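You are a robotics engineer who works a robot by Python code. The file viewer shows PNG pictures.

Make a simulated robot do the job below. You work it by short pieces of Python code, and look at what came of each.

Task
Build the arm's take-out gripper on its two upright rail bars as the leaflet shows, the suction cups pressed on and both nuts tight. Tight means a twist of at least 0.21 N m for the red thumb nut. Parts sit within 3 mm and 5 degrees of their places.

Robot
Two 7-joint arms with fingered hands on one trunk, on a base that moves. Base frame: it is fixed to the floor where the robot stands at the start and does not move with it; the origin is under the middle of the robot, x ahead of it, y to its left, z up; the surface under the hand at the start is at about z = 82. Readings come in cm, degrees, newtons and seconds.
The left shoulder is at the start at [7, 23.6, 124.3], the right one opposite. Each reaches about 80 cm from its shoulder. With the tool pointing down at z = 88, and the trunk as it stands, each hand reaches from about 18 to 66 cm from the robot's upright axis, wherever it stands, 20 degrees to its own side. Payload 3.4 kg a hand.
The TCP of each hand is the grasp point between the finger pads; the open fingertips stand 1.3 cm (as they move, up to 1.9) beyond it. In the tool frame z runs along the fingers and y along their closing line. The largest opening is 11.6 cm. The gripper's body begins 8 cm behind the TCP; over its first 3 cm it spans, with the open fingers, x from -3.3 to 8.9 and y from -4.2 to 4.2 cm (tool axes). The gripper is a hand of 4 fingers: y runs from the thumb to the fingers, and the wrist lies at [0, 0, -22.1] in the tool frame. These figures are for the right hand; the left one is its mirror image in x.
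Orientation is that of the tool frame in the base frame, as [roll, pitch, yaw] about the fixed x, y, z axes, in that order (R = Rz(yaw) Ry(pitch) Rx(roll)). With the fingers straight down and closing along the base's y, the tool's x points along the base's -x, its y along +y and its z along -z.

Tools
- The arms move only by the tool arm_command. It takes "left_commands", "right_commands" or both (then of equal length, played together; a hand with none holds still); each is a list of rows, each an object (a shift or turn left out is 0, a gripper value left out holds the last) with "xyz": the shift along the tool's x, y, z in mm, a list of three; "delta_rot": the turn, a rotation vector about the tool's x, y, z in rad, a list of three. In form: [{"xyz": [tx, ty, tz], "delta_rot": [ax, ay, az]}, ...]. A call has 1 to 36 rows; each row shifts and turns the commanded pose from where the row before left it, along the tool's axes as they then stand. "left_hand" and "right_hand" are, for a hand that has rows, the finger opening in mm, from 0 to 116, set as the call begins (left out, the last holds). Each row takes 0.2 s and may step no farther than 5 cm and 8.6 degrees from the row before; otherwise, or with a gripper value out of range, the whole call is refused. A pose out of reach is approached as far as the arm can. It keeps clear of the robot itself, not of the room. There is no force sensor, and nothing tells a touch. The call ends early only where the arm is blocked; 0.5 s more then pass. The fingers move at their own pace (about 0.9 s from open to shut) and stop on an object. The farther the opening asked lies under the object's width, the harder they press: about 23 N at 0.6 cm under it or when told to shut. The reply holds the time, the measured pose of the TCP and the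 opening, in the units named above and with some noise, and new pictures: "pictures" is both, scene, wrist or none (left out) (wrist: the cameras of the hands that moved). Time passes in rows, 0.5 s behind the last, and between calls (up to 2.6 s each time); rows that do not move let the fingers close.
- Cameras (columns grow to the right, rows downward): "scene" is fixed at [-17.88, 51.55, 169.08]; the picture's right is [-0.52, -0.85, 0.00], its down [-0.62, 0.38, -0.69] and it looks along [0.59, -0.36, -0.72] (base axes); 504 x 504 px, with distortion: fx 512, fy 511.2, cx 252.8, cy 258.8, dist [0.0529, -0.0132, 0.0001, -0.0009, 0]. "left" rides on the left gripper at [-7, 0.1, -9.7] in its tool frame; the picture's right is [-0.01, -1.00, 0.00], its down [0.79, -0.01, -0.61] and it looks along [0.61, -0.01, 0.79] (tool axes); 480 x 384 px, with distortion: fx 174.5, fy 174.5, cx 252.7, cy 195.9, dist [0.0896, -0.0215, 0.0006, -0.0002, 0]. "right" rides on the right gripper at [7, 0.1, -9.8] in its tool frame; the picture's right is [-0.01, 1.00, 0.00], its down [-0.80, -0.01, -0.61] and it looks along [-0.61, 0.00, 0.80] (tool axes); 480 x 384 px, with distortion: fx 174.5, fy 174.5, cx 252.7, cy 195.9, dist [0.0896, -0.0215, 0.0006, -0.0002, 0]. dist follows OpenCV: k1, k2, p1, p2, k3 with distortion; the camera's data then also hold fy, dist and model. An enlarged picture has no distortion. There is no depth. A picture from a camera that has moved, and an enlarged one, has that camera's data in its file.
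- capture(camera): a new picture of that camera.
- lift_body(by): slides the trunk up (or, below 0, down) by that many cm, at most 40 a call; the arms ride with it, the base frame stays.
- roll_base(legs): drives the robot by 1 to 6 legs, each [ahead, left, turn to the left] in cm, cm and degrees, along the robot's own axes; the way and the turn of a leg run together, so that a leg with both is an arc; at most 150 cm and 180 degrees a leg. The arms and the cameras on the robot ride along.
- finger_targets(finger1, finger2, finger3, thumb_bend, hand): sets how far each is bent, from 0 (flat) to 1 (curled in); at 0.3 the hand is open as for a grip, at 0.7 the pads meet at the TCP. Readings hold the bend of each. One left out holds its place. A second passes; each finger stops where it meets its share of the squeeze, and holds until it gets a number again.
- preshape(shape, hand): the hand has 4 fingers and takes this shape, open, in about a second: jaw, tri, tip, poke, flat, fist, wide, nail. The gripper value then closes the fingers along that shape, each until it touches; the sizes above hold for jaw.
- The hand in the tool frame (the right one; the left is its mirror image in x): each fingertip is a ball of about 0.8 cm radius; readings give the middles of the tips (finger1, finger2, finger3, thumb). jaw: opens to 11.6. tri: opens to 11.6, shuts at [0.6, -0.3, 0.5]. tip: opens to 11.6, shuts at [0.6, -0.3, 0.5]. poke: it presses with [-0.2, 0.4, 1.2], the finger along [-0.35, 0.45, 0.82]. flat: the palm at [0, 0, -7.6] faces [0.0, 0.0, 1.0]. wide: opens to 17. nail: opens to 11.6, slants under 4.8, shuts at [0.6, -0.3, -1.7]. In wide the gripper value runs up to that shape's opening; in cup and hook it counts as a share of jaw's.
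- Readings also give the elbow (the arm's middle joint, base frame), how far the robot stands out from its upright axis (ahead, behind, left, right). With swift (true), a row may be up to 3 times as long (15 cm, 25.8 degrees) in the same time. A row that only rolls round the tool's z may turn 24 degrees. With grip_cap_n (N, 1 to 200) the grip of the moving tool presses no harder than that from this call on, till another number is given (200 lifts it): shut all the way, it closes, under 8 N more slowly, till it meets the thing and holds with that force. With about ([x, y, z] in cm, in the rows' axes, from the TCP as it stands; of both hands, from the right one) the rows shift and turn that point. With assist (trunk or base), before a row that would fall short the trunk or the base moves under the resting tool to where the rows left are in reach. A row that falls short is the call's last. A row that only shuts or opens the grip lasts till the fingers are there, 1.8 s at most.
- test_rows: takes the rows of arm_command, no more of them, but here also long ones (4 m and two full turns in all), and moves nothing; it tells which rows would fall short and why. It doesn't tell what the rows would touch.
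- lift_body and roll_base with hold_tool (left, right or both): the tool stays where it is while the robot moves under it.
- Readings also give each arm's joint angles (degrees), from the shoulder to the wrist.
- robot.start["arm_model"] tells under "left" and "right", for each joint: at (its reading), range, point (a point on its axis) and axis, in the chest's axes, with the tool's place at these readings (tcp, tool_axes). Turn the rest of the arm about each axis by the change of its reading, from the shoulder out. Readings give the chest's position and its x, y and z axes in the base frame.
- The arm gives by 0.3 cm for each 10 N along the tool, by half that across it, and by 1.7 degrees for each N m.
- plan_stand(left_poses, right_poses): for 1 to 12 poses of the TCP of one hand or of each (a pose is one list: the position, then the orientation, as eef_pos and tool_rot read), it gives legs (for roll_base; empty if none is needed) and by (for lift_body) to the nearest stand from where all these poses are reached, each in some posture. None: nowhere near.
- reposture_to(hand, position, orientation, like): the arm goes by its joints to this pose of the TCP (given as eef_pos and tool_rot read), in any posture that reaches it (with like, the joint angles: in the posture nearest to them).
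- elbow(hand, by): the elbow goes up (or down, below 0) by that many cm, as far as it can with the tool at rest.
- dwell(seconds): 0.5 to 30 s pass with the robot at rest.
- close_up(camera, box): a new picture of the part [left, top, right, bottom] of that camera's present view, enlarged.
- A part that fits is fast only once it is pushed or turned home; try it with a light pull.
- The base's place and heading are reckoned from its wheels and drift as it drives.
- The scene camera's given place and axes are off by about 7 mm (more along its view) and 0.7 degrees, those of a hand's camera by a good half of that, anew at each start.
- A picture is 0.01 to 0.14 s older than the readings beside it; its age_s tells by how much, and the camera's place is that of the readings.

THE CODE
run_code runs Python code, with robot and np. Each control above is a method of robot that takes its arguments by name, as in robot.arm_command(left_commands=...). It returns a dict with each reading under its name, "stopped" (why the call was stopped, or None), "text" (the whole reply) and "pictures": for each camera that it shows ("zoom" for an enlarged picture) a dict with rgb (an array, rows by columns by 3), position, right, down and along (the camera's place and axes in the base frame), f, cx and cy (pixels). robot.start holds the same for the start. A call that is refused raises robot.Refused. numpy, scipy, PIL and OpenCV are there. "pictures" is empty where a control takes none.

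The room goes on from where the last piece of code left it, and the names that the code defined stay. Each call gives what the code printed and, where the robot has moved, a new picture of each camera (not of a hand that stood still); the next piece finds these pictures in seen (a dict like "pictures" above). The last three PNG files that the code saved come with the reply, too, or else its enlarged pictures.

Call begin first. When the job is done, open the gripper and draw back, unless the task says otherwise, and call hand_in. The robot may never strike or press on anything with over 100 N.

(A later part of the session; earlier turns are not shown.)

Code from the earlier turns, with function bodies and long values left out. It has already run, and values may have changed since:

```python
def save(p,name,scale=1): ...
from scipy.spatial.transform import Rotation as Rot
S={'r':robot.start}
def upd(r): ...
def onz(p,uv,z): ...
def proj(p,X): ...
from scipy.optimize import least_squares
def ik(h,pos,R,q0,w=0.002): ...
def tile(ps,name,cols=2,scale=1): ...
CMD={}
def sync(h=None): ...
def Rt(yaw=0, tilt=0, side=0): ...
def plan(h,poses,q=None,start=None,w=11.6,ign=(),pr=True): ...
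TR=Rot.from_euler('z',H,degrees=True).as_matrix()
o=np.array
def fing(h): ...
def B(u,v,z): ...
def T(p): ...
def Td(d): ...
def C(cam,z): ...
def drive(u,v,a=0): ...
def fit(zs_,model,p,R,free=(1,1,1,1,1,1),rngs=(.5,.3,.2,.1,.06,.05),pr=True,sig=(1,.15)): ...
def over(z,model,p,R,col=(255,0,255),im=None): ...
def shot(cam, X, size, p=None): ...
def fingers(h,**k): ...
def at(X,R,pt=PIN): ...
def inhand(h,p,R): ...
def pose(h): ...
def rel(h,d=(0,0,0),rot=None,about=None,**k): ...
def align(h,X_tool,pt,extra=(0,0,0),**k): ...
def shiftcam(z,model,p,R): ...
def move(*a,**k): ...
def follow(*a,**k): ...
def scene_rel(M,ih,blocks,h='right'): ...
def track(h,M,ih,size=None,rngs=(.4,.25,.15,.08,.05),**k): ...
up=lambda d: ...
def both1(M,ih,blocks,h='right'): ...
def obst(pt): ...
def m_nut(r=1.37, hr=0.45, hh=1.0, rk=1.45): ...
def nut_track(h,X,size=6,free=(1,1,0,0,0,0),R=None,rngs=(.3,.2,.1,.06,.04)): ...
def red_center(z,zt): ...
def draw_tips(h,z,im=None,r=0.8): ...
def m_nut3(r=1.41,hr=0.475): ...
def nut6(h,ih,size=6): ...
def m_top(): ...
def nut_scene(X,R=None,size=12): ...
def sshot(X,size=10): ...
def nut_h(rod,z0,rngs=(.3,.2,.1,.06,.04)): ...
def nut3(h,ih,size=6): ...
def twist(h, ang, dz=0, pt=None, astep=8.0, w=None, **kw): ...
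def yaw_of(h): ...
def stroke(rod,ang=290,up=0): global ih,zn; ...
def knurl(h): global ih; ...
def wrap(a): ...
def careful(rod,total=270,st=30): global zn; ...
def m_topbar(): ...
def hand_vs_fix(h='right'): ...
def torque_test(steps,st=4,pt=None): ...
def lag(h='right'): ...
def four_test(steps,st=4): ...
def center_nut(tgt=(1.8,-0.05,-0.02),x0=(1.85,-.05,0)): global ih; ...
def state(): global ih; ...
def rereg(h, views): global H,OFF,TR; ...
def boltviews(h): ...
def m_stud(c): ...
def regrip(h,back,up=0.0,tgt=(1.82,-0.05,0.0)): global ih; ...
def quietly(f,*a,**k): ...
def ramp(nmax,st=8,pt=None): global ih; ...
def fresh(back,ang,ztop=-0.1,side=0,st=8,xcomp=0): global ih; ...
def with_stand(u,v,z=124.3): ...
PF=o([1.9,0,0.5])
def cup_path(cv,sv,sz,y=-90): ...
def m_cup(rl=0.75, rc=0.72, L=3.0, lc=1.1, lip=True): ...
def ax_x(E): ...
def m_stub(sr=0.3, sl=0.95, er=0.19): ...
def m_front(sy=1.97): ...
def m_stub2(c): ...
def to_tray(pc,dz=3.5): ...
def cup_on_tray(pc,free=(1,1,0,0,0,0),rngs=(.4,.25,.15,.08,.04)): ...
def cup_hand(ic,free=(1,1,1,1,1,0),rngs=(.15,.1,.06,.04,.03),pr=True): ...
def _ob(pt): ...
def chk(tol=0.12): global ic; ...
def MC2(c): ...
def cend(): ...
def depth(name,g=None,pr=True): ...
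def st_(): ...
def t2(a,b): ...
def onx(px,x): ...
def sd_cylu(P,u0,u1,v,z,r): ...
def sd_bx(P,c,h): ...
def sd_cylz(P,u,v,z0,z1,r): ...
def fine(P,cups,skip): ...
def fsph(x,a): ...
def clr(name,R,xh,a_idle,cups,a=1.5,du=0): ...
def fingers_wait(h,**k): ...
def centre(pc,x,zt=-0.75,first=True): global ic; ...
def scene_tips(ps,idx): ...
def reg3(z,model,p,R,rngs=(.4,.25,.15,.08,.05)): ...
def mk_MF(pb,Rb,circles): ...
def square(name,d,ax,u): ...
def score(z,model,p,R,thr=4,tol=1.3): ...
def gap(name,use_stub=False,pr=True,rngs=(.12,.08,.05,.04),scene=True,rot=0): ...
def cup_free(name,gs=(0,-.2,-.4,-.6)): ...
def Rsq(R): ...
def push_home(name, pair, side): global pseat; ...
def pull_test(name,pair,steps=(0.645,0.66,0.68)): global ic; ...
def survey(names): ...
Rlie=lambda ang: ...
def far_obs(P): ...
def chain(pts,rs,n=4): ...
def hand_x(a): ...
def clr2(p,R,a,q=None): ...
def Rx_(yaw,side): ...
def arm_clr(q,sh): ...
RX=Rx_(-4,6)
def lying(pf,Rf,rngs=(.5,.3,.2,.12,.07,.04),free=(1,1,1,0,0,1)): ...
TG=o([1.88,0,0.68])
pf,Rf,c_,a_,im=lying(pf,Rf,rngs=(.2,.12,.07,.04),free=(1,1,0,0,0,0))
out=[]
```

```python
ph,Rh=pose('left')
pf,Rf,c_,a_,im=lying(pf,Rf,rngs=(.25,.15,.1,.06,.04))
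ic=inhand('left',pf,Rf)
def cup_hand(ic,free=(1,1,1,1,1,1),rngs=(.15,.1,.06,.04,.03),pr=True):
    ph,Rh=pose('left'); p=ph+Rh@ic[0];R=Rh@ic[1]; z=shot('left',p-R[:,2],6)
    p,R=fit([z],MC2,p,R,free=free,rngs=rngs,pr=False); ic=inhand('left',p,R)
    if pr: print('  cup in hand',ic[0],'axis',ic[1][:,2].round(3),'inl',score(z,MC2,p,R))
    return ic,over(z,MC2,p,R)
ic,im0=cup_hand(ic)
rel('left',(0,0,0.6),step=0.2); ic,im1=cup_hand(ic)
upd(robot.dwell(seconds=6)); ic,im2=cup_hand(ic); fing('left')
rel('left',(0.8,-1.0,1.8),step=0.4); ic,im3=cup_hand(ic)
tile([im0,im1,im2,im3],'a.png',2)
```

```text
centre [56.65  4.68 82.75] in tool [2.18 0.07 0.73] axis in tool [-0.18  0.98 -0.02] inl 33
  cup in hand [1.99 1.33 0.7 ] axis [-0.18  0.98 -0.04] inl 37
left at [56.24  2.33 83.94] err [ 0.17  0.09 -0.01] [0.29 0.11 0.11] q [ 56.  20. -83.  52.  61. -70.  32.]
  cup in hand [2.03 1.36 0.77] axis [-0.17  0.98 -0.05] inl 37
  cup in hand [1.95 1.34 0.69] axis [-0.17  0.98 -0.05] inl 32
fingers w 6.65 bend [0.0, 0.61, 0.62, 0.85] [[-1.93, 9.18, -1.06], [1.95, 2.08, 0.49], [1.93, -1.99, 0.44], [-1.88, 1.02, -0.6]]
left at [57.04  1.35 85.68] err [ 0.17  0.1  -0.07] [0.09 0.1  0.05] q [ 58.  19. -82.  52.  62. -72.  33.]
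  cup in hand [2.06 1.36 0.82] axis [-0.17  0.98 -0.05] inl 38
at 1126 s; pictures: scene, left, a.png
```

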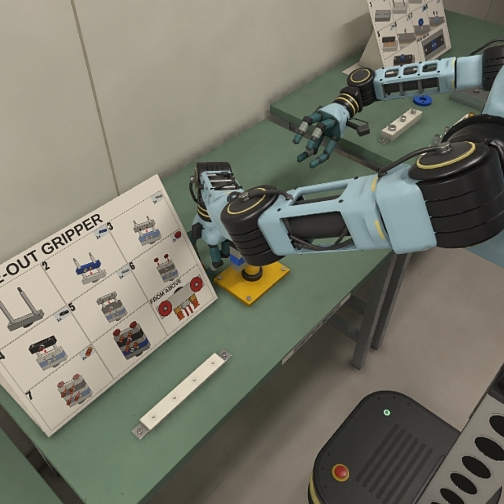

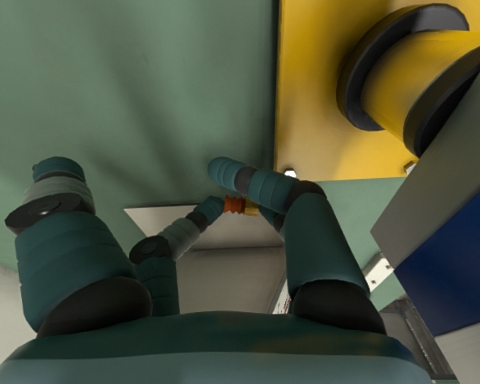

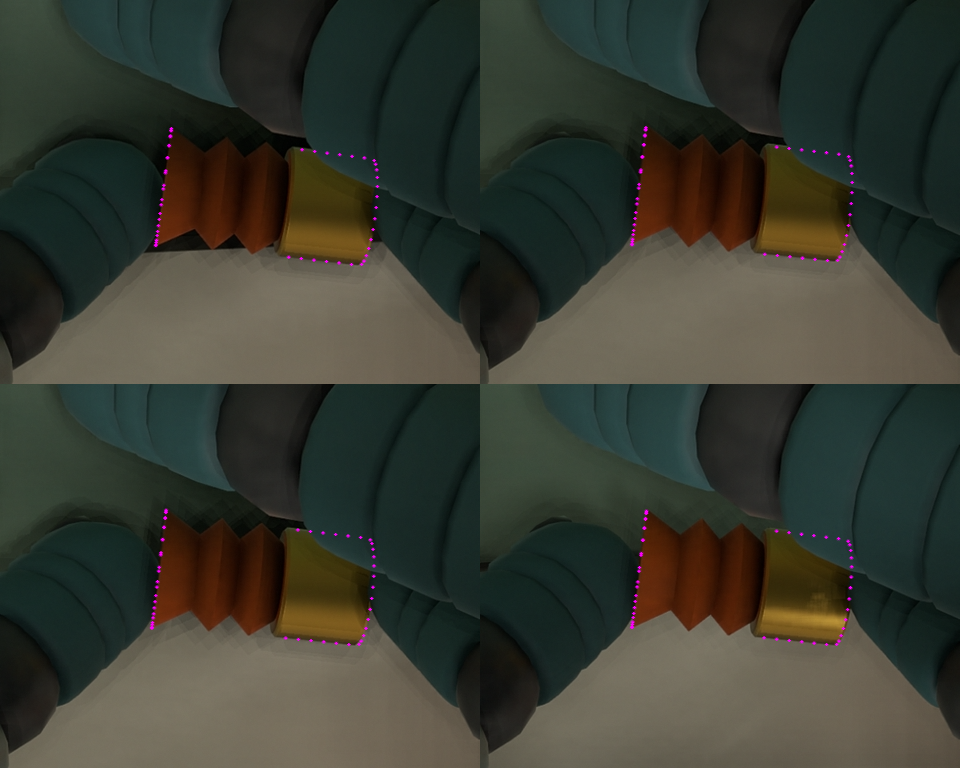

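```python
def chk2():
    global ic
    old=ic; ic,im=cup_hand(ic)
    if np.linalg.norm(ic[0]-old[0])>0.3 or np.degrees(np.arccos(np.clip(ic[1][:,2]@old[1][:,2],-1,1)))>4:
        save(im,'a.png',2); raise RuntimeError('cup moved in hand')
    return im
follow('right',[(B(48,-38,114),Rt(0,0,30)),(B(42,-43,122),Rt(0,0,0))])
for P_ in [at(B(58.3,2.3,90),RX,PF),at(B(58.5,2.0,99),RX,PF),at(B(58,2.0,109),RX,PF),at(B(54,3,110),Rt(-90,0),PF)]:
    follow('left',[P_],step=1.5,astep=3); chk2()
drive(-10.5,-17.2,0); chk2()
print(T(CMD['left'][0]))
```

```text
right at [ 42.5  -43.27 121.68] err [ 0.5  -0.27 -0.32] [ 0.08  0.2  -0.28] q [  92.   67.  -73.  119.  100. -106.  -36.]
left at [58.41  0.51 90.4 ] err [0.25 0.14 0.1 ] [0.09 0.14 0.06] q [ 61.  19. -80.  54.  62. -78.  33.]
  cup in hand [1.96 1.34 0.78] axis [-0.17  0.98 -0.05] inl 38
left at [58.66  0.09 99.36] err [0.3  0.03 0.06] [0.12 0.1  0.06] q [ 68.  25. -78.  67.  66. -88.  37.]
  cup in hand [1.94 1.34 0.7 ] axis [-0.16  0.98 -0.05] inl 38
left at [ 57.91   0.07 109.19] err [ 0.04  0.01 -0.11] [0.19 0.03 0.11] q [  75.   28.  -72.   76.   70. -101.   40.]
  cup in hand [1.93 1.33 0.68] axis [-0.16  0.98 -0.05] inl 38
left at [ 54.15   1.25 110.26] err [ 0.15  0.15 -0.24] [ 0.03  0.27 -0.22] q [ 73.  38. -69.  90.  76. -99.  47.]
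  cup in hand [2.08 1.37 0.82] axis [-0.15  0.99 -0.06] inl 39
at [-10.11 -18.02   0.04] []
  cup in hand [1.94 1.34 0.69] axis [-0.16  0.99 -0.06] inl 39
[ 42.24   0.41 110.15]
at 1137 s; pictures: scene, right, left, 3948_zoom.png, 3954_zoom.png, 3961_zoom.png
```

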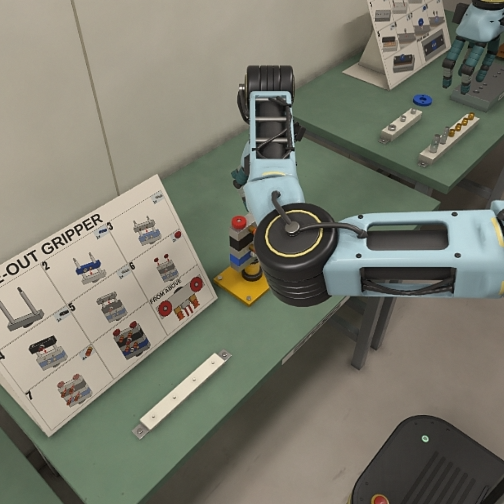

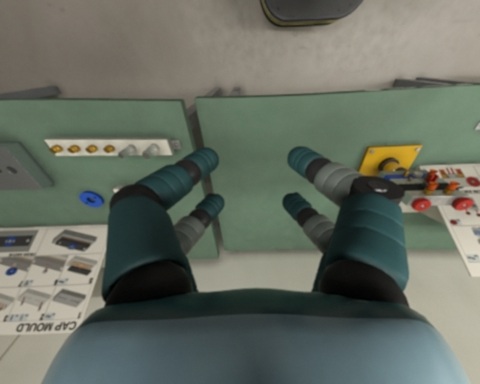

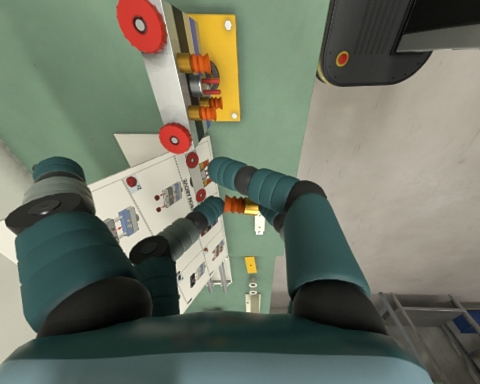

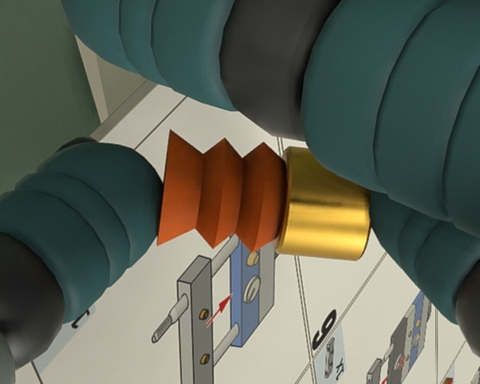

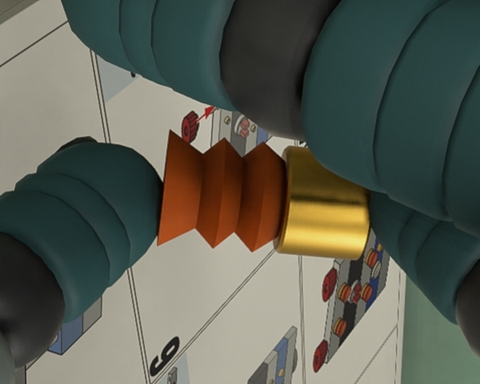

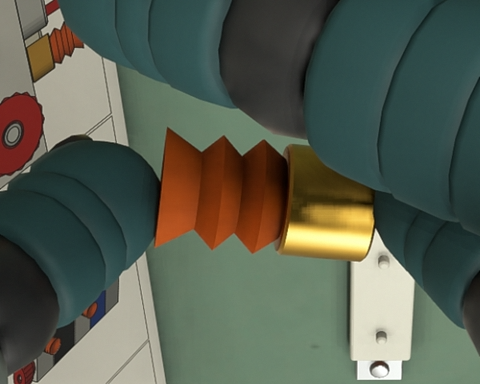

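```python
follow('left',[at(B(39,11,108),Rt(-90,0),PF),at(B(39,13,101),Rt(-90,0),PF)],step=1.5); chk2()
upd(robot.lift_body(by=-9)); sync(); chk2(); print(T(CMD['left'][0]),S['r']['left_joint angles'])
def RZ(a): return TR@Rot.from_euler('z',a,degrees=True).as_matrix()@TR.T
def Rpick(psi,t): return RZ(psi-90)@Rt(-90,0,-t)
q0=o(S['r']['left_joint angles'])
for spot in[(44,12),(41,9)]:
  for psi in(110,135,160,180):
    s=''; q=q0.copy()
    for f in(.33,.66,1): q,e=ik('left',*at(B(*spot,86),RZ(psi*f)@Rt(-90,0),PF),q)
    s+='put e%.1f q7 %d | '%(e,q[6]); q=q0.copy()
    for f in(.5,1): q,e=ik('left',*at(B(*spot,86),Rpick(90+(psi-90)*f,0),PF),q)
    for t in(15,30,45,55,65):
        q,e=ik('left',*at(B(*spot,83),Rpick(psi,t),PF),q)
        if t>=45: s+=' t%d e%.1f %s'%(t,e,q.round(0).astype(int))
    print(spot,psi,s)
```

```text
left at [ 38.85  11.25 101.8 ] err [-0.15  0.15  0.3 ] [-0.19  0.02 -0.03] q [ 60.  56. -69.  96.  73. -87.  37.]
  cup in hand [2.1  1.37 0.83] axis [-0.15  0.99 -0.07] inl 38
  cup in hand [2.09 1.38 0.84] axis [-0.15  0.99 -0.07] inl 40
[38.76 11.31 92.83] [61.5, 56.5, -70.7, 95.8, 74.3, -86.5, 37.2]
(44, 12) 110 put e0.0 q7 131 |  t45 e0.0 [ 36  49 -47  62 110 -61   4] t55 e0.0 [ 33  46 -41  53 119 -66  -8] t65 e0.0 [ 34  40 -36  40 126 -74 -19]
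(44, 12) 135 put e0.0 q7 155 |  t45 e0.0 [ 28  60 -51  83 100 -34  39] t55 e0.0 [ 16  56 -37  80 115 -33  17] t65 e0.0 [  7  49 -24  75 126 -38  -2]
(44, 12) 160 put e0.0 q7 171 |  t45 e0.0 [ 28  63 -58  97  42 -25 116] t55 e0.0 [ 12  61 -43  96  28 -14 121] t65 e0.0 [ -2  53 -29  94  21  -3 117]
(44, 12) 180 put e0.0 q7 171 |  t45 e0.0 [ 28  59 -60 101  14 -42 154] t55 e0.0 [ 18  58 -54 102  -8 -37 169] t65 e0.0 [ -1  48 -33 100 -30 -30 171]
(41, 9) 110 put e0.0 q7 140 |  t45 e0.0 [ 31  55 -50  76 110 -54  11] t55 e0.0 [ 26  52 -43  69 121 -57  -3] t65 e0.0 [ 23  47 -37  60 130 -64 -15]
(41, 9) 135 put e0.0 q7 164 |  t45 e0.0 [ 28  65 -57  94  93 -26  50] t55 e0.0 [ 11  61 -40  91 113 -24  23] t65 e0.0 [ -1  51 -23  86 125 -31   1]
(41, 9) 160 put e0.0 q7 171 |  t45 e0.0 [ 23  64 -57 105  28 -28 129] t55 e0.0 [  5  61 -41 105  10 -19 137] t65 e0.0 [-10  50 -24 101  -1  -8 134]
(41, 9) 180 put e0.0 q7 171 |  t45 e0.0 [ 27  60 -63 109   8 -48 162] t55 e0.0 [ 14  58 -54 109 -13 -44 171] t65 e0.0 [ -7  46 -33 106 -35 -35 171]
at 1142 s; pictures: scene, right, left, 3968_zoom.png, 3975_zoom.png
```

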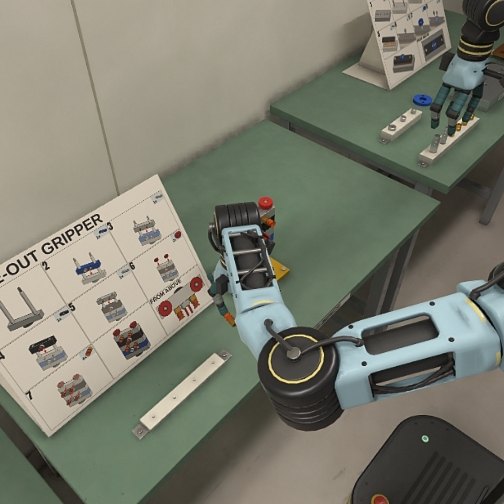

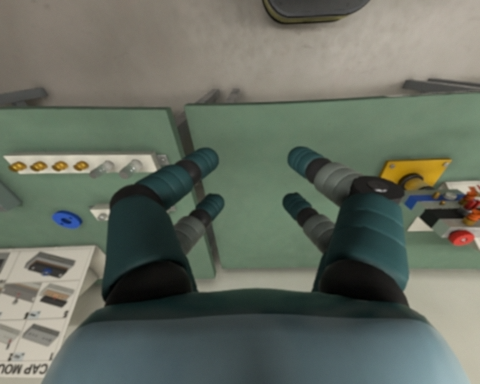

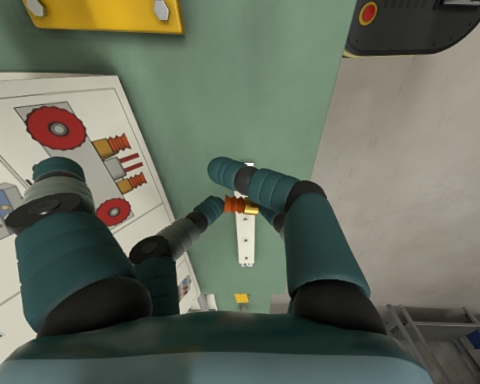

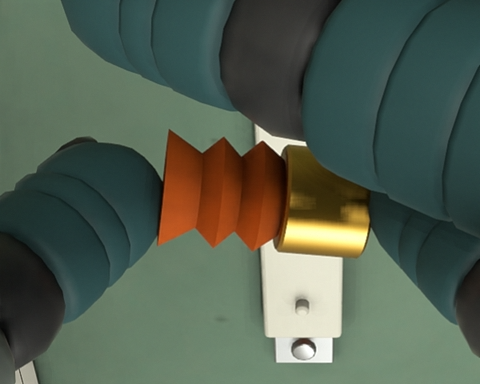

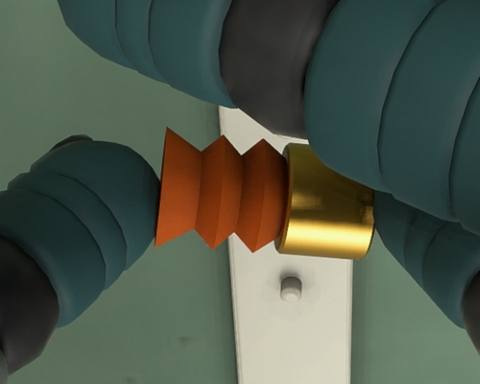

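```python
RD=RZ(124)@Rt(-90,0)
cm=lambda: ic[0]-1.27*ic[1][:,2]
path=[at(B(41,11.5,93),RZ(60)@Rt(-90,0),cm()),at(B(42.5,10.5,92),RD,cm()),at(B(42.5,10.5,84.2),RD,cm())]
q=o(S['r']['left_joint angles']); p0,R0=CMD['left']
for p1,R1 in path:
    q,e=ik('left',p1,R1,q); print(e,q.round(0),clr2(p1,R1,2.1)[:4])
follow('left',path[:2],step=1.5,astep=4); chk2()
follow('left',path[2:],step=1); chk2()
zl=robot.capture(camera='left')['pictures']['left']
save(sshot(B(42.5,10.5,84),16),'a.png',1.5); save(zl,'b.png',2)
```

```text
0.0005963211551470399 [ 63.  48. -67.  84.  72. -90.  92.] [('nuts', 2.76), ('stack', 3.56), ('board', 6.53), ('UL', 6.55)]
0.000675331151055139 [ 60.  45. -62.  77.  68. -91. 151.] [('stack', 4.72), ('nuts', 5.87), ('UL', 7.4), ('LL', 7.42)]
0.00022137433640925547 [ 55.  40. -65.  69.  65. -81. 148.] [('table', 1.73), ('board', 3.86), ('stack', 4.72), ('plate', 4.89)]
left at [44.67 11.53 92.66] err [ 0.21 -0.15 -0.27] [ 0.45 -0.21  0.14] q [ 59.  44. -61.  78.  67. -91. 152.]
  cup in hand [2.13 1.38 0.85] axis [-0.14  0.99 -0.07] inl 36
left at [44.71 11.4  84.92] err [ 0.25 -0.28 -0.21] [ 0.31 -0.19  0.1 ] q [ 53.  40. -63.  69.  63. -82. 149.]
  cup in hand [2.09 1.38 0.84] axis [-0.15  0.99 -0.07] inl 38
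at 1151 s; pictures: scene, left, a.png, b.png
```

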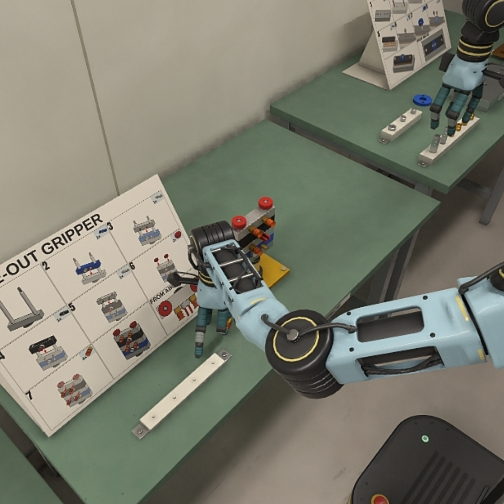

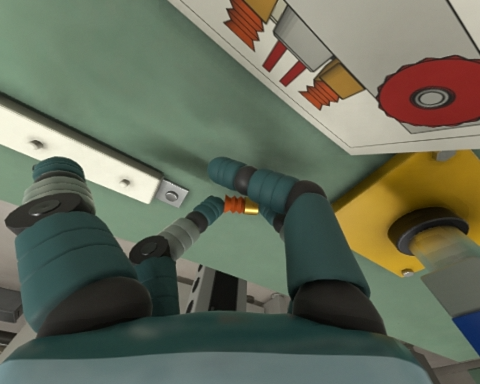

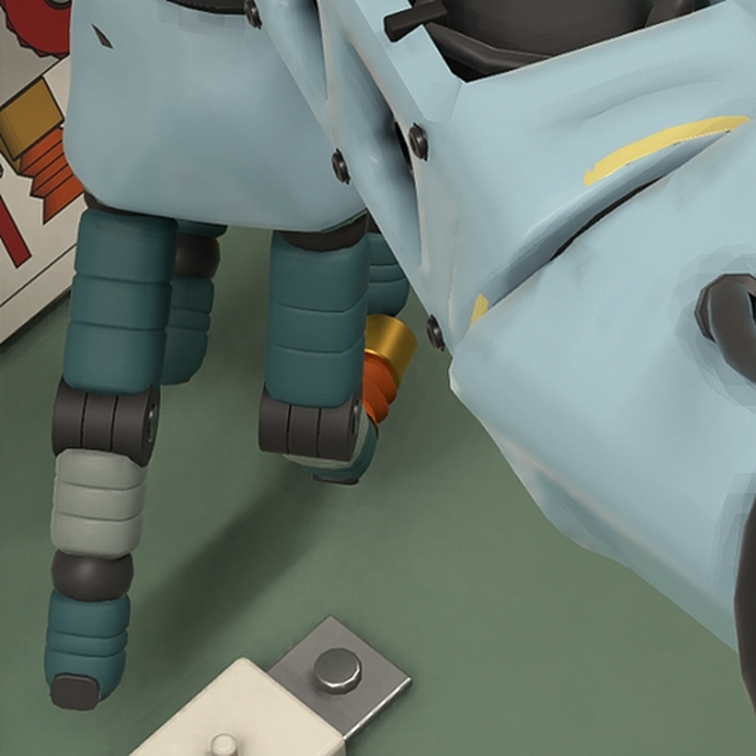

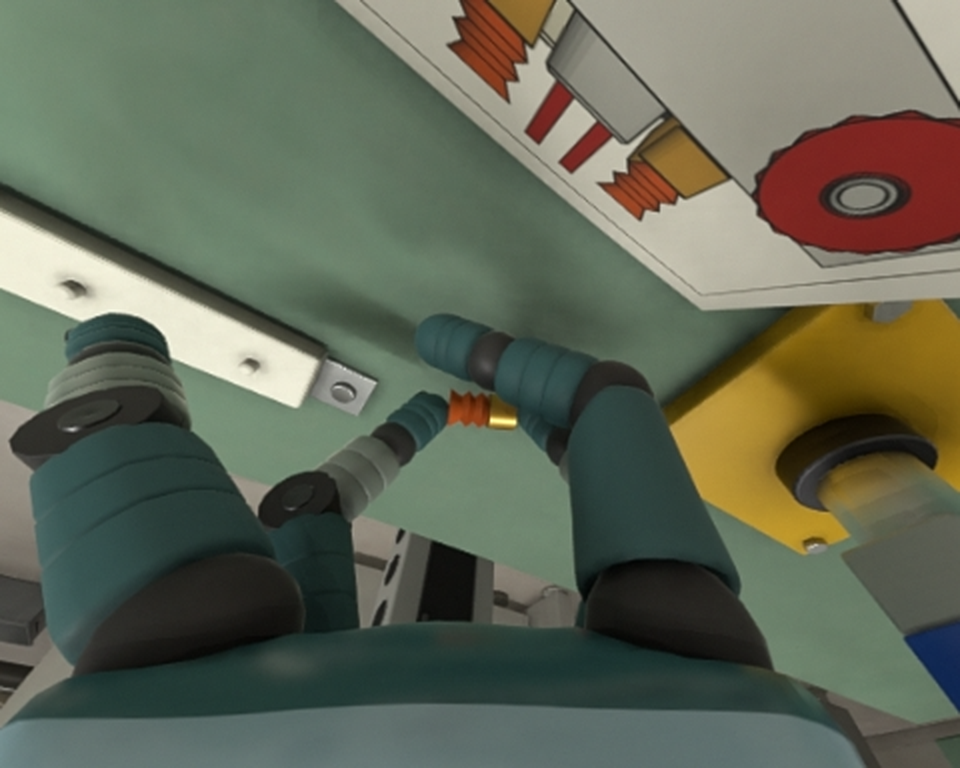

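```python
zs=sshot(B(42.5,10.5,84),16); zl=shot('left',B(40,14,83),40); zfull=C('left',robot.capture(camera='left')['pictures']['left'])
tabA=onz(zs,(331/1.5,617/1.5),82.35); tabB=onz(zs,(411/1.5,680/1.5),82.35); print(T(tabA),T(tabB))
obs=[(tabA,(378/2,380/2)),(tabB,(359/2,416/2)),(B(50.3,6.1,82.15),(697/2,310/2)),(B(38.45,19.13,84.35),(253/2,364/2))]
s=least_squares(lambda x:np.concatenate([proj(zfull,X+TR@x)[0]-o(px) for X,px in obs]),np.zeros(3)); print('shift',s.x,s.fun.round(1))
ph,Rh=pose('left'); zc0=T(ph+Rh@cm())[2]; print('cup centre z',zc0,'goal',82.15+s.x[2]+0.72)
```

```text
[39.88 14.72 82.37] [37.6  14.71 82.37]
shift [-0.21 -1.   -1.34] [ 3.8 -0.8  3.8 -3.2 -2.4 -4.1 -3.8  7.1]
cup centre z 83.97615440093243 goal 81.52919673894839
at 1151 s; pictures: 3995_zoom.png, 3997_zoom.png
```

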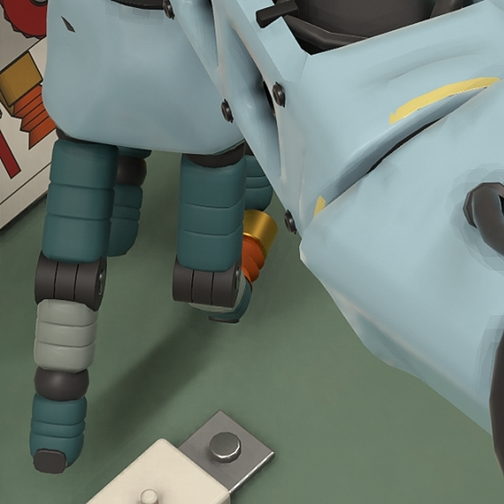

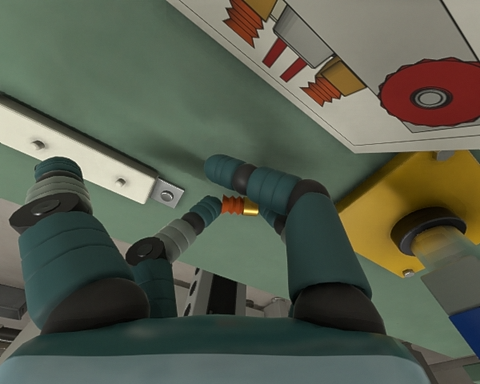

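```python
def sview(): return robot.close_up(camera='scene',box=BOX)['pictures']['zoom']['rgb']
sc=C('scene',robot.capture(camera='scene')['pictures']['scene']); c0=proj(sc,B(42.5,10.5,83.5))[0]; BOX=[float(c0[0]-28),float(c0[1]-28),float(c0[0]+28),float(c0[1]+28)]
def orange(im):
    im=im.astype(float); m=(im[...,0]>110)&(im[...,0]>1.25*im[...,1])&(im[...,0]>2*im[...,2]); ys,xs=np.nonzero(m); return o([xs.mean(),ys.mean(),len(xs)])
out=[sview()]; last=orange(out[0]); print(last)
rel('left',(0,0,-0.6),step=0.3); last=orange(sview()); print(last)
for k in range(8):
    rel('left',(0,0,-0.25),step=0.13); im=sview(); c=orange(im); print('   ',c.round(1),(c-last).round(1)); out.append(im)
    stop=c[1]-last[1]<2.0; last=c
    if stop: break
ic,im=cup_hand(ic)
tile([out[0],out[-2],out[-1],im],'a.png',2)
```

```text
[ 250.28  220.28 1630.  ]
left at [44.73 11.37 84.39] err [ 0.27 -0.31 -0.14] [ 0.36 -0.36  0.1 ] q [ 53.  39. -63.  68.  63. -81. 148.]
[ 252.9   235.74 1564.  ]
left at [44.7  11.58 84.15] err [ 0.24 -0.09 -0.13] [ 0.4  -0.22  0.01] q [ 54.  40. -65.  68.  64. -80. 149.]
    [ 250.4  245.8 1554. ] [ -2.5  10.1 -10. ]
left at [44.62 11.45 83.79] err [ 0.16 -0.22 -0.24] [ 0.37 -0.18  0.01] q [ 54.  40. -65.  68.  64. -80. 149.]
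    [ 254.2  251.3 1518. ] [  3.8   5.5 -36. ]
left at [44.61 11.47 83.58] err [ 0.15 -0.21 -0.2 ] [ 0.44 -0.23  0.01] q [ 54.  39. -65.  67.  64. -80. 149.]
    [ 252.8  253.1 1579. ] [-1.4  1.8 61. ]
  cup in hand [2.05 1.37 0.82] axis [-0.16  0.99 -0.06] inl 37
at 1154 s; pictures: scene, left, a.png
```

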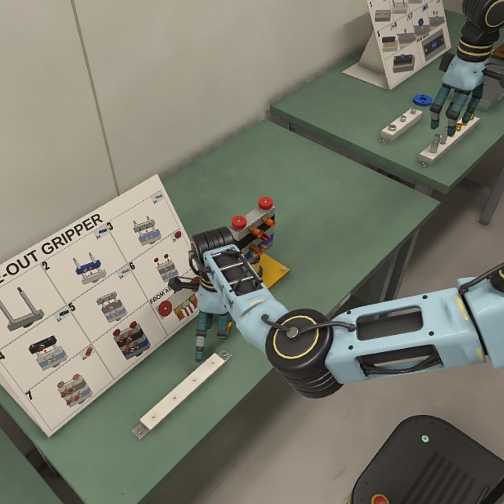

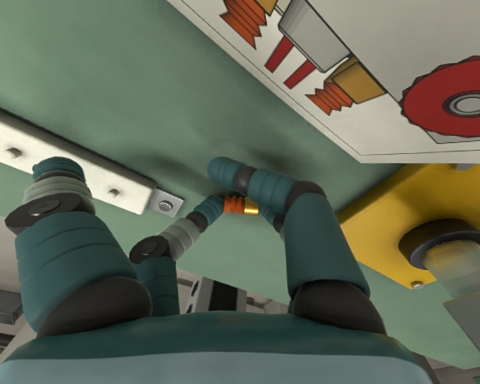

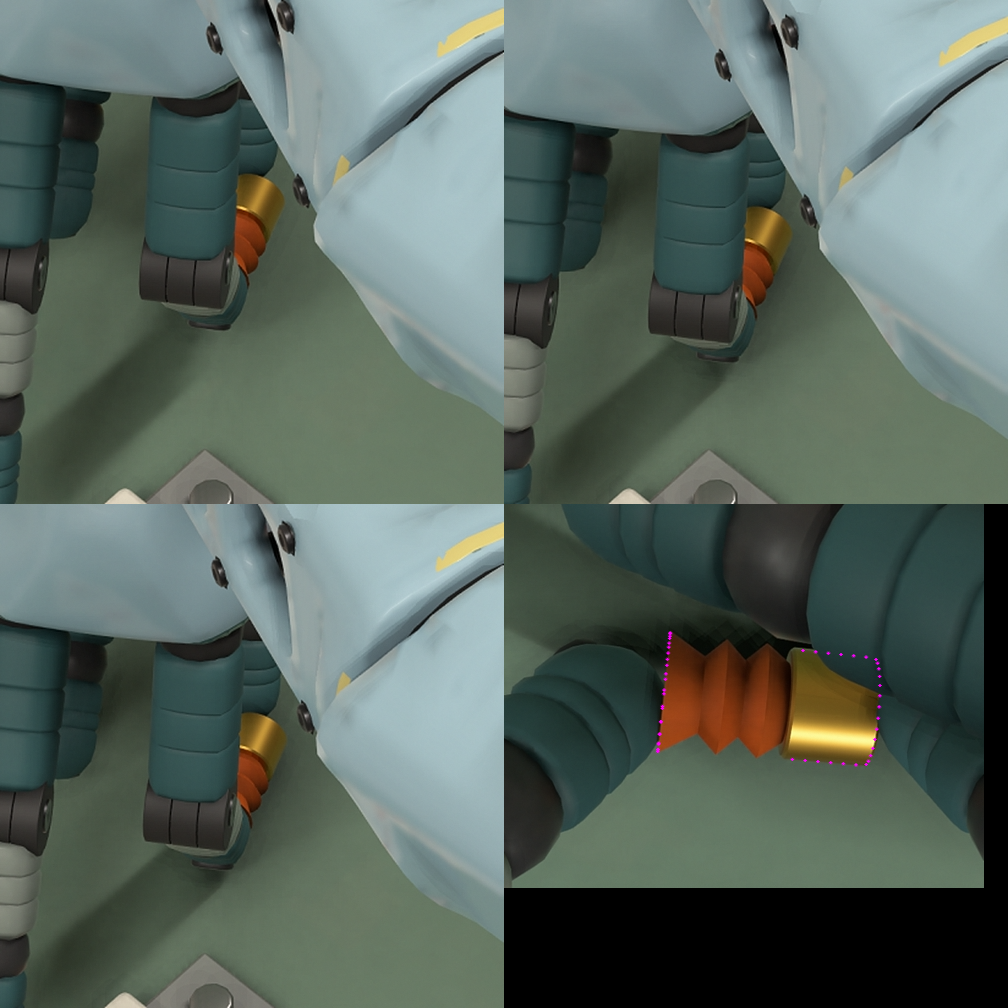

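```python
out=[]
for k in range(3):
    rel('left',(0,0,-0.2),step=0.1); c=orange(sview()); print('   ',c.round(1),(c-last).round(1)); last=c; ic,im=cup_hand(ic); out.append(im)
    if T(pose('left')[0])[2]-T(CMD['left'][0])[2]>0.08: break
tile(out,'a.png',2)
```

```text
left at [44.68 11.45 83.52] err [ 0.22 -0.22 -0.06] [ 0.42 -0.34 -0.01] q [ 54.  39. -65.  67.  64. -79. 149.]
    [ 254.5  253.  1710. ] [  1.7  -0.1 131. ]
  cup in hand [2.01 1.37 0.72] axis [-0.17  0.98 -0.05] inl 38
left at [44.6  11.34 83.5 ] err [ 0.15 -0.33  0.12] [ 0.43 -0.03  0.05] q [ 54.  39. -65.  67.  64. -79. 148.]
    [ 254.2  251.7 1608. ] [  -0.2   -1.2 -102. ]
  cup in hand [1.96 1.33 0.59] axis [-0.17  0.98 -0.04] inl 36
at 1156 s; pictures: scene, a.png
```

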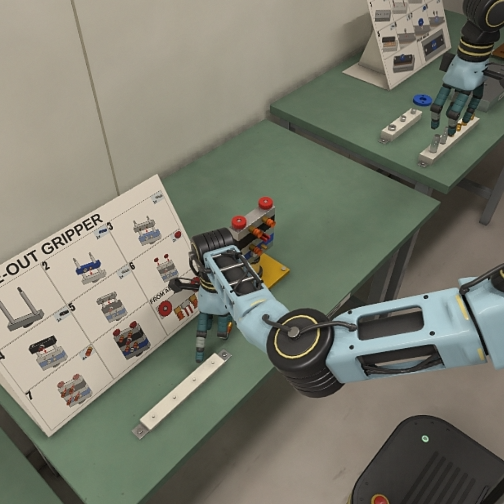

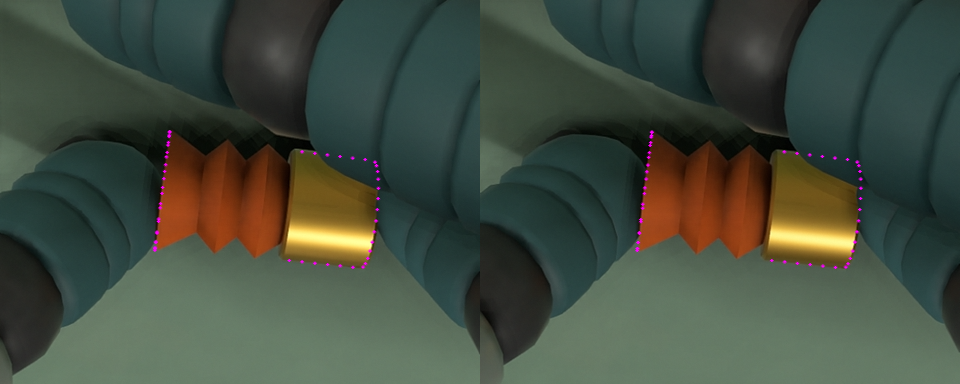

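```python
rel('left',(0,0,0.22),step=0.1)
fingers_wait('left',finger2=0.6,finger3=0.6); fingers_wait('left',finger2=0.575,finger3=0.575)
ph,Rh=pose('left'); pf=ph+Rh@ic[0]; a=Td(Rh@ic[1][:,2]); Rf=Rlie(np.degrees(np.arctan2(a[1],a[0])))
rel('left',(0,0,2.5),step=0.4); rel('left',(0,0,3),step=1)
fingers_wait('left',thumb_bend=0.45); fingers_wait('left',finger1=0.45)
pf,Rf,c_,a_,im=lying(pf,Rf); print(Td(Rf[:,2]))
save(im,'a.png',2)
```

```text
left at [44.67 11.34 83.51] err [ 0.21 -0.34 -0.09] [ 0.38 -0.08  0.04] q [ 54.  39. -65.  67.  64. -79. 148.]
fingers w 6.64 bend [0.0, 0.6, 0.6, 0.85] [[-1.93, 9.18, -1.06], [1.86, 2.29, 0.42], [1.89, -2.22, 0.53], [-1.88, 1.02, -0.6]]
fingers w 6.64 bend [0.0, 0.58, 0.58, 0.85] [[-1.93, 9.18, -1.06], [1.91, 2.49, 0.53], [1.92, -2.58, 0.53], [-1.88, 1.02, -0.6]]
left at [44.67 11.5  85.95] err [ 0.21 -0.17 -0.15] [ 0.37 -0.29 -0.04] q [ 55.  41. -64.  71.  65. -83. 150.]
left at [44.75 11.25 89.04] err [ 0.29 -0.42 -0.06] [ 0.36 -0.28  0.02] q [ 57.  42. -63.  74.  66. -87. 151.]
fingers w 12.25 bend [0.0, 0.57, 0.57, 0.45] [[-1.93, 9.18, -1.06], [1.89, 2.68, 0.53], [1.83, -2.73, 0.55], [-1.91, -4.57, 0.44]]
fingers w 9.74 bend [0.28, 0.57, 0.57, 0.45] [[-1.92, 6.68, 0.39], [1.89, 2.68, 0.53], [1.83, -2.73, 0.55], [-1.91, -4.57, 0.44]]
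  centre [42.85 10.12 82.88] in tool [2.26 0.12 6.15] axis in tool [-0.15  0.99  0.  ] inl 38
[-0.43  0.9   0.  ]
at 1173 s; pictures: scene, left, a.png
```

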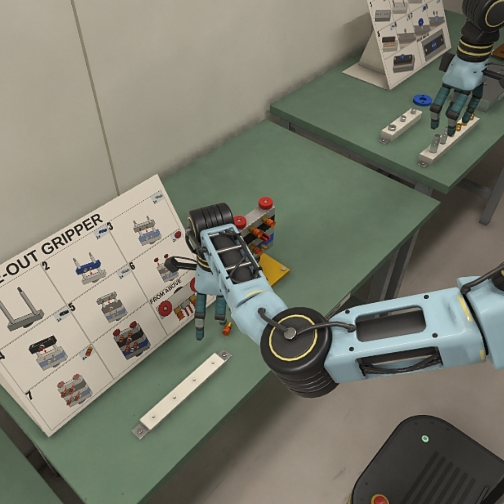

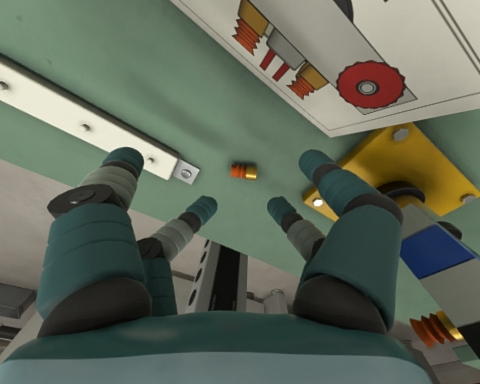

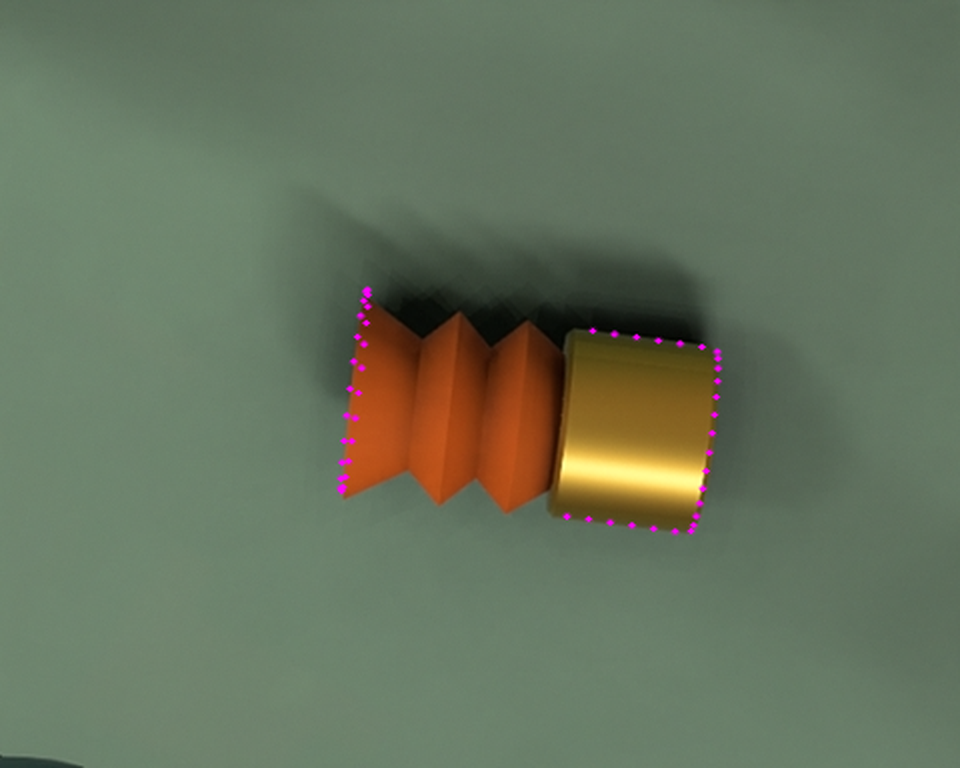

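```python
psi=np.degrees(np.arctan2(Td(Rf[:,2])[1],Td(Rf[:,2])[0])); cc=pf-1.27*Rf[:,2]
RK=Rpick(psi,60)
path=[at(cc+TR@o([-1,1,9]),RZ(75)@Rt(-90,0),PF),at(cc+TR@o([-1,2,8]),Rpick(psi,5),PF),at(cc+TR@o([-1,2,5]),Rpick(psi,35),PF),at(cc+TR@o([-0.6,1.2,3]),RK,PF)]
plan('left',path,w=7.3)
fingers_wait('left',finger1=0.45)
follow('left',path,step=2,astep=5)
pf,Rf,c_,a_,im=lying(pf,Rf,rngs=(.8,.5,.3,.2,.12,.07,.04))
save(im,'a.png',2); save(sshot(cc+[0,0,1],10),'b.png',2)
```

```text
[43.69 10.63 92.38] err 0.00 (np.float64(3.6), 'fixture') [ 61.  46. -65.  80.  70. -89. 105.] elbow [ 16.  24. 116.]
[42.65 10.46 91.55] err 0.00 (np.float64(1.3), 'fixture') [ 59.  51. -67.  85.  74. -83.  56.] elbow [ 14.  25. 116.]
[42.4  10.98 89.38] err 0.00 (np.float64(4.6), 'fixture') [ 41.  63. -55.  85. 100. -56.  31.] elbow [  8.  29. 115.]
[42.48 10.86 87.78] err 0.00 (np.float64(2.8), 'table') [ 23.  55. -38.  70. 129. -56.  -4.] elbow [  6.  27. 110.]
fingers w 7.57 bend [0.44, 0.57, 0.57, 0.45] [[-1.9, 4.59, 0.55], [1.89, 2.68, 0.53], [1.83, -2.73, 0.55], [-1.91, -4.57, 0.44]]
left at [42.61 10.66 87.61] err [ 0.14 -0.2  -0.17] [-0.   -0.1   0.08] q [ 24.  56. -41.  71. 131. -54.  -5.]
  centre [43.48  9.68 80.05] in tool [5.92 0.35 4.87] axis in tool [ 0.5  -0.01 -0.87] inl 21
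at 1189 s; pictures: scene, left, a.png, b.png
```

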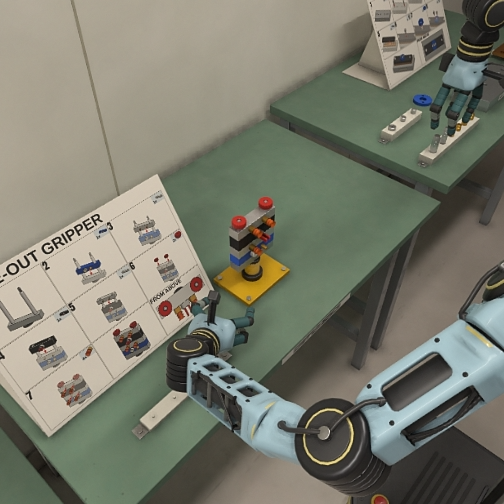

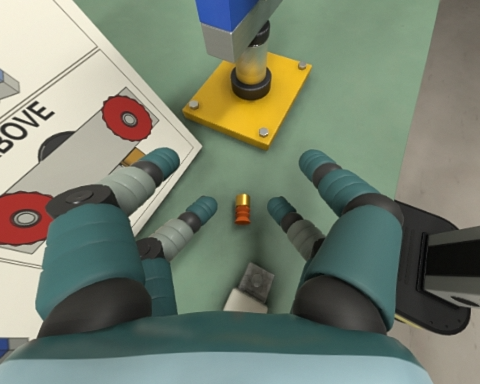

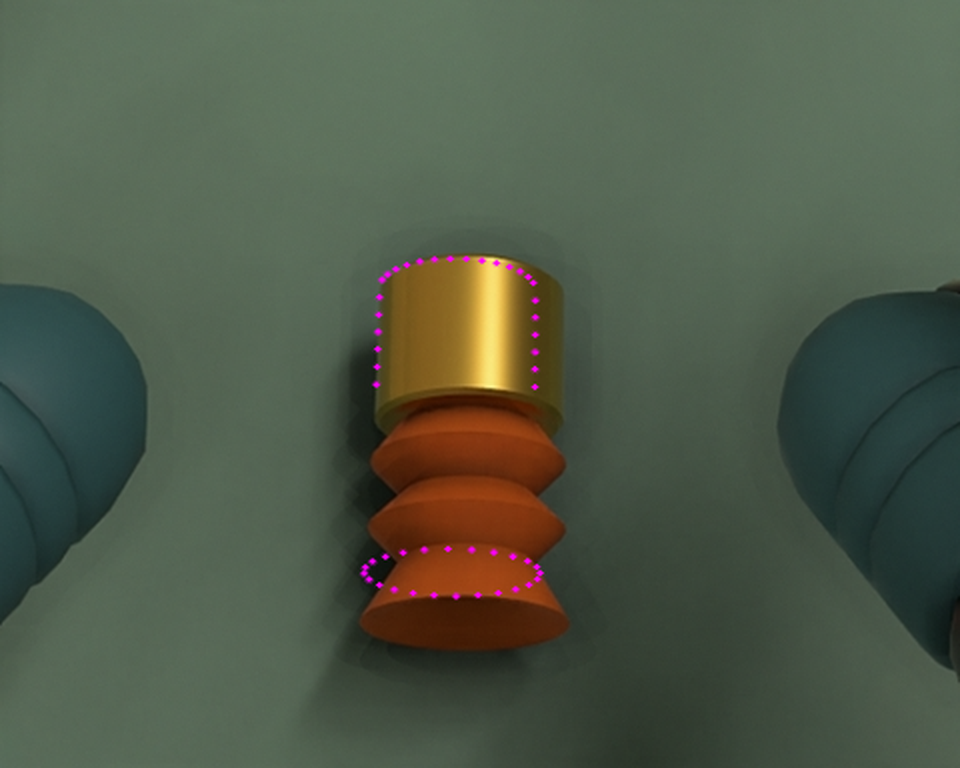

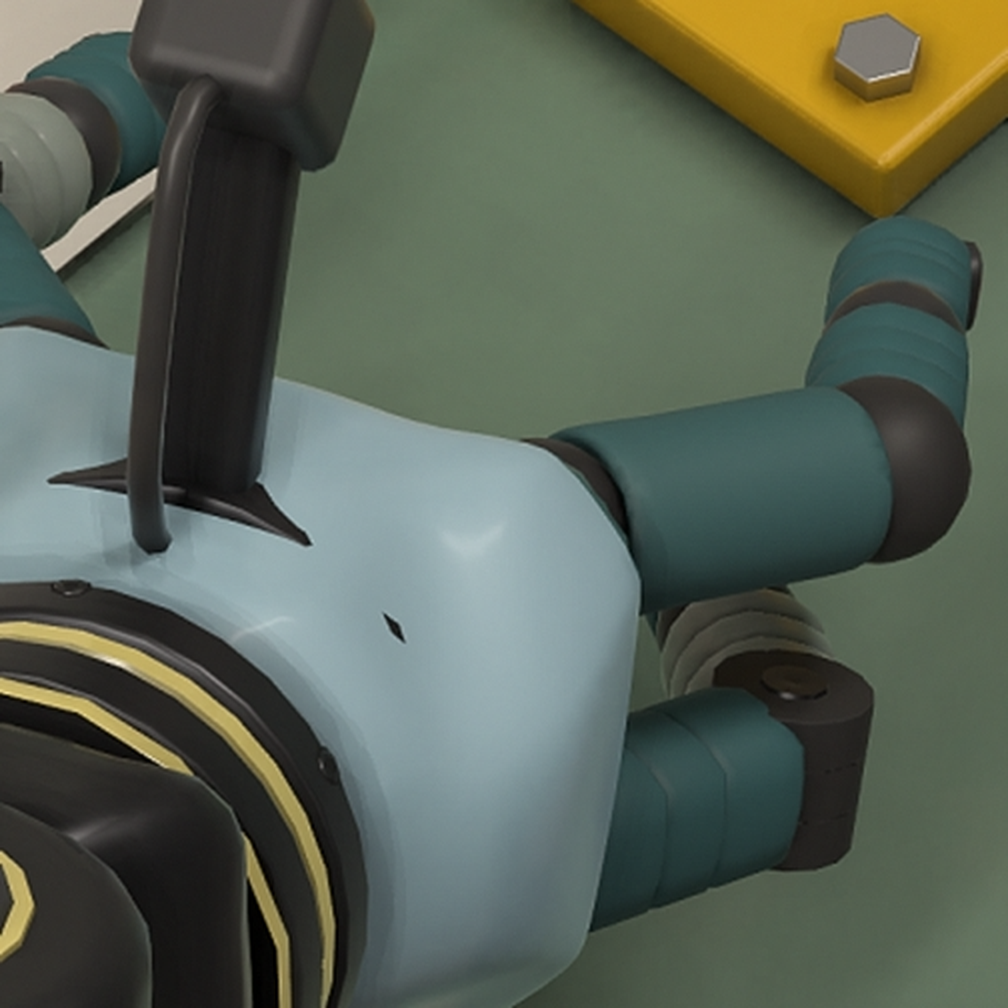

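```python
z=shot('left',cc,7)
save(z,'b.png',1)
Rf=Rlie(psi)
def lying_ms(pf,Rf,**k):
    z=shot('left',pf-1.2*Rf[:,2],7); best=None
    for da in(-.6,-.3,0,.3,.6):
        for db in(-.3,0,.3):
            p,R=fit([z],MC2,pf+da*Rf[:,2]+db*Rf[:,1],Rf,free=(1,1,0,0,0,0),rngs=(.2,.12,.07),pr=False); sc=score(z,MC2,p,R,tol=2.5)
            if best is None or sc>best[0]: best=(sc,p)
    return lying(best[1],Rf,rngs=(.1,.07,.05,.04))
pf,Rf,c_,a_,im=lying_ms(cc+1.27*Rf[:,2]-[0,0,.1],Rf)
save(im,'a.png',2)
```

```text
centre [42.8  10.53 82.55] in tool [4.28 0.11 2.7 ] axis in tool [ 0.5  -0.01 -0.87] inl 47
at 1189 s; pictures: b.png, a.png
```

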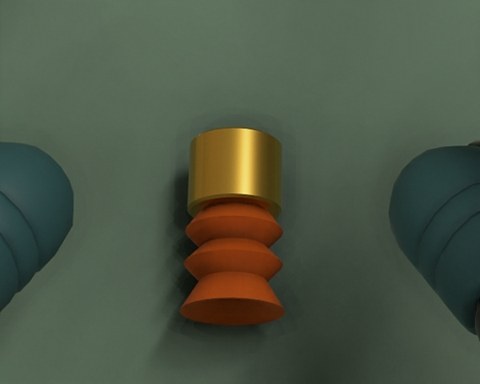

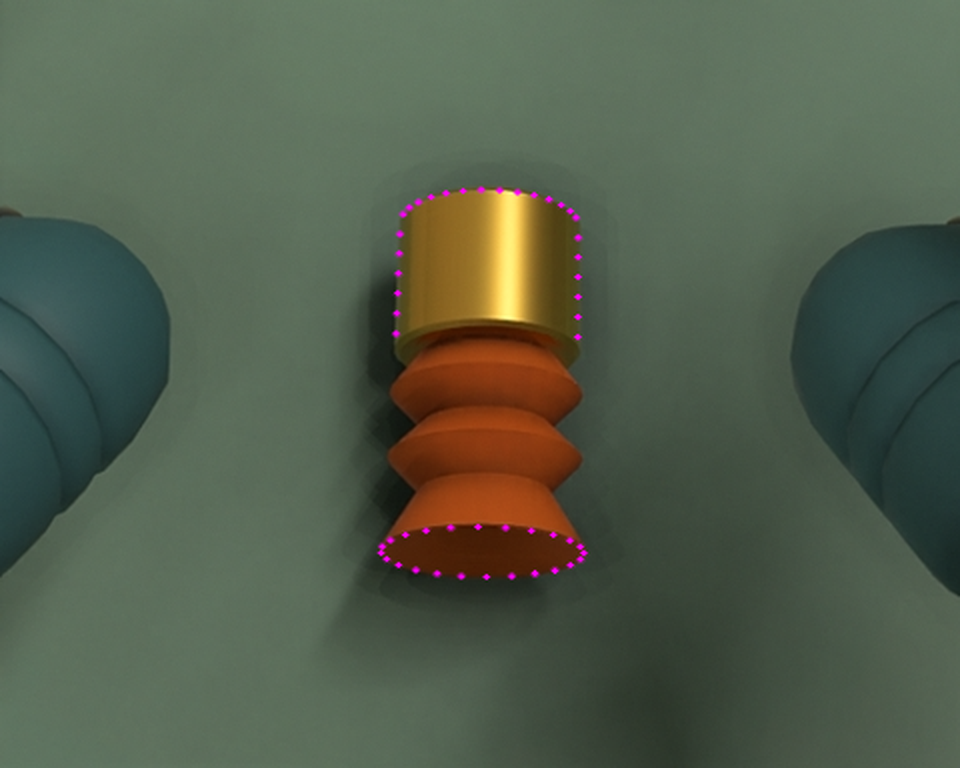

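```python
fingers_wait('left',finger2=0.615,finger3=0.615)
PFc=o([1.93,0,0.43])
def off():
    global pf,Rf,c_,a_,im
    pf,Rf,c_,a_,im=lying(pf,Rf,rngs=(.25,.15,.1,.06,.04)); g=c_+0.15*a_; d=Td(CMD['left'][1]@(g-PFc)); print('  cup minus pinch (u,v,z)',d.round(2)); return d
rel('left',Td(CMD['left'][1]@(c_+0.15*a_-PFc))+o([0,0,1.0]),step=0.6)
d=off(); rel('left',d+o([0,0,0.4]),step=0.3)
d=off(); rel('left',d+o([0,0,0.12]),step=0.15)
d=off()
save(im,'a.png',2)
```

```text
fingers w 7.57 bend [0.44, 0.61, 0.61, 0.45] [[-1.9, 4.59, 0.55], [1.88, 2.07, 0.46], [1.87, -2.13, 0.51], [-1.91, -4.57, 0.44]]
left at [42.98 10.21 85.67] err [ 0.14 -0.12  0.06] [-0.06 -0.15 -0.07] q [ 25.  52. -42.  66. 130. -55.  -8.]
  centre [42.83 10.57 82.58] in tool [2.88 0.01 1.2 ] axis in tool [ 0.5  -0.01 -0.87] inl 48
  cup minus pinch (u,v,z) [ 0.03 -0.03 -1.2 ]
left at [43.03 10.2  84.71] err [ 0.16 -0.09 -0.09] [-0.05 -0.2   0.07] q [ 26.  52. -44.  64. 132. -54. -10.]
  centre [42.89 10.68 82.57] in tool [2.1  0.07 0.64] axis in tool [ 0.5  -0.01 -0.87] inl 47
  cup minus pinch (u,v,z) [ 0.04  0.08 -0.25]
left at [42.96 10.16 84.63] err [ 0.04 -0.21 -0.04] [ 0.05 -0.08  0.14] q [ 26.  51. -44.  63. 132. -55. -10.]
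  centre [42.79 10.62 82.53] in tool [2.07 0.05 0.63] axis in tool [ 0.5  -0.01 -0.87] inl 41
  cup minus pinch (u,v,z) [ 0.03  0.06 -0.22]
at 1194 s; pictures: scene, left, a.png
```

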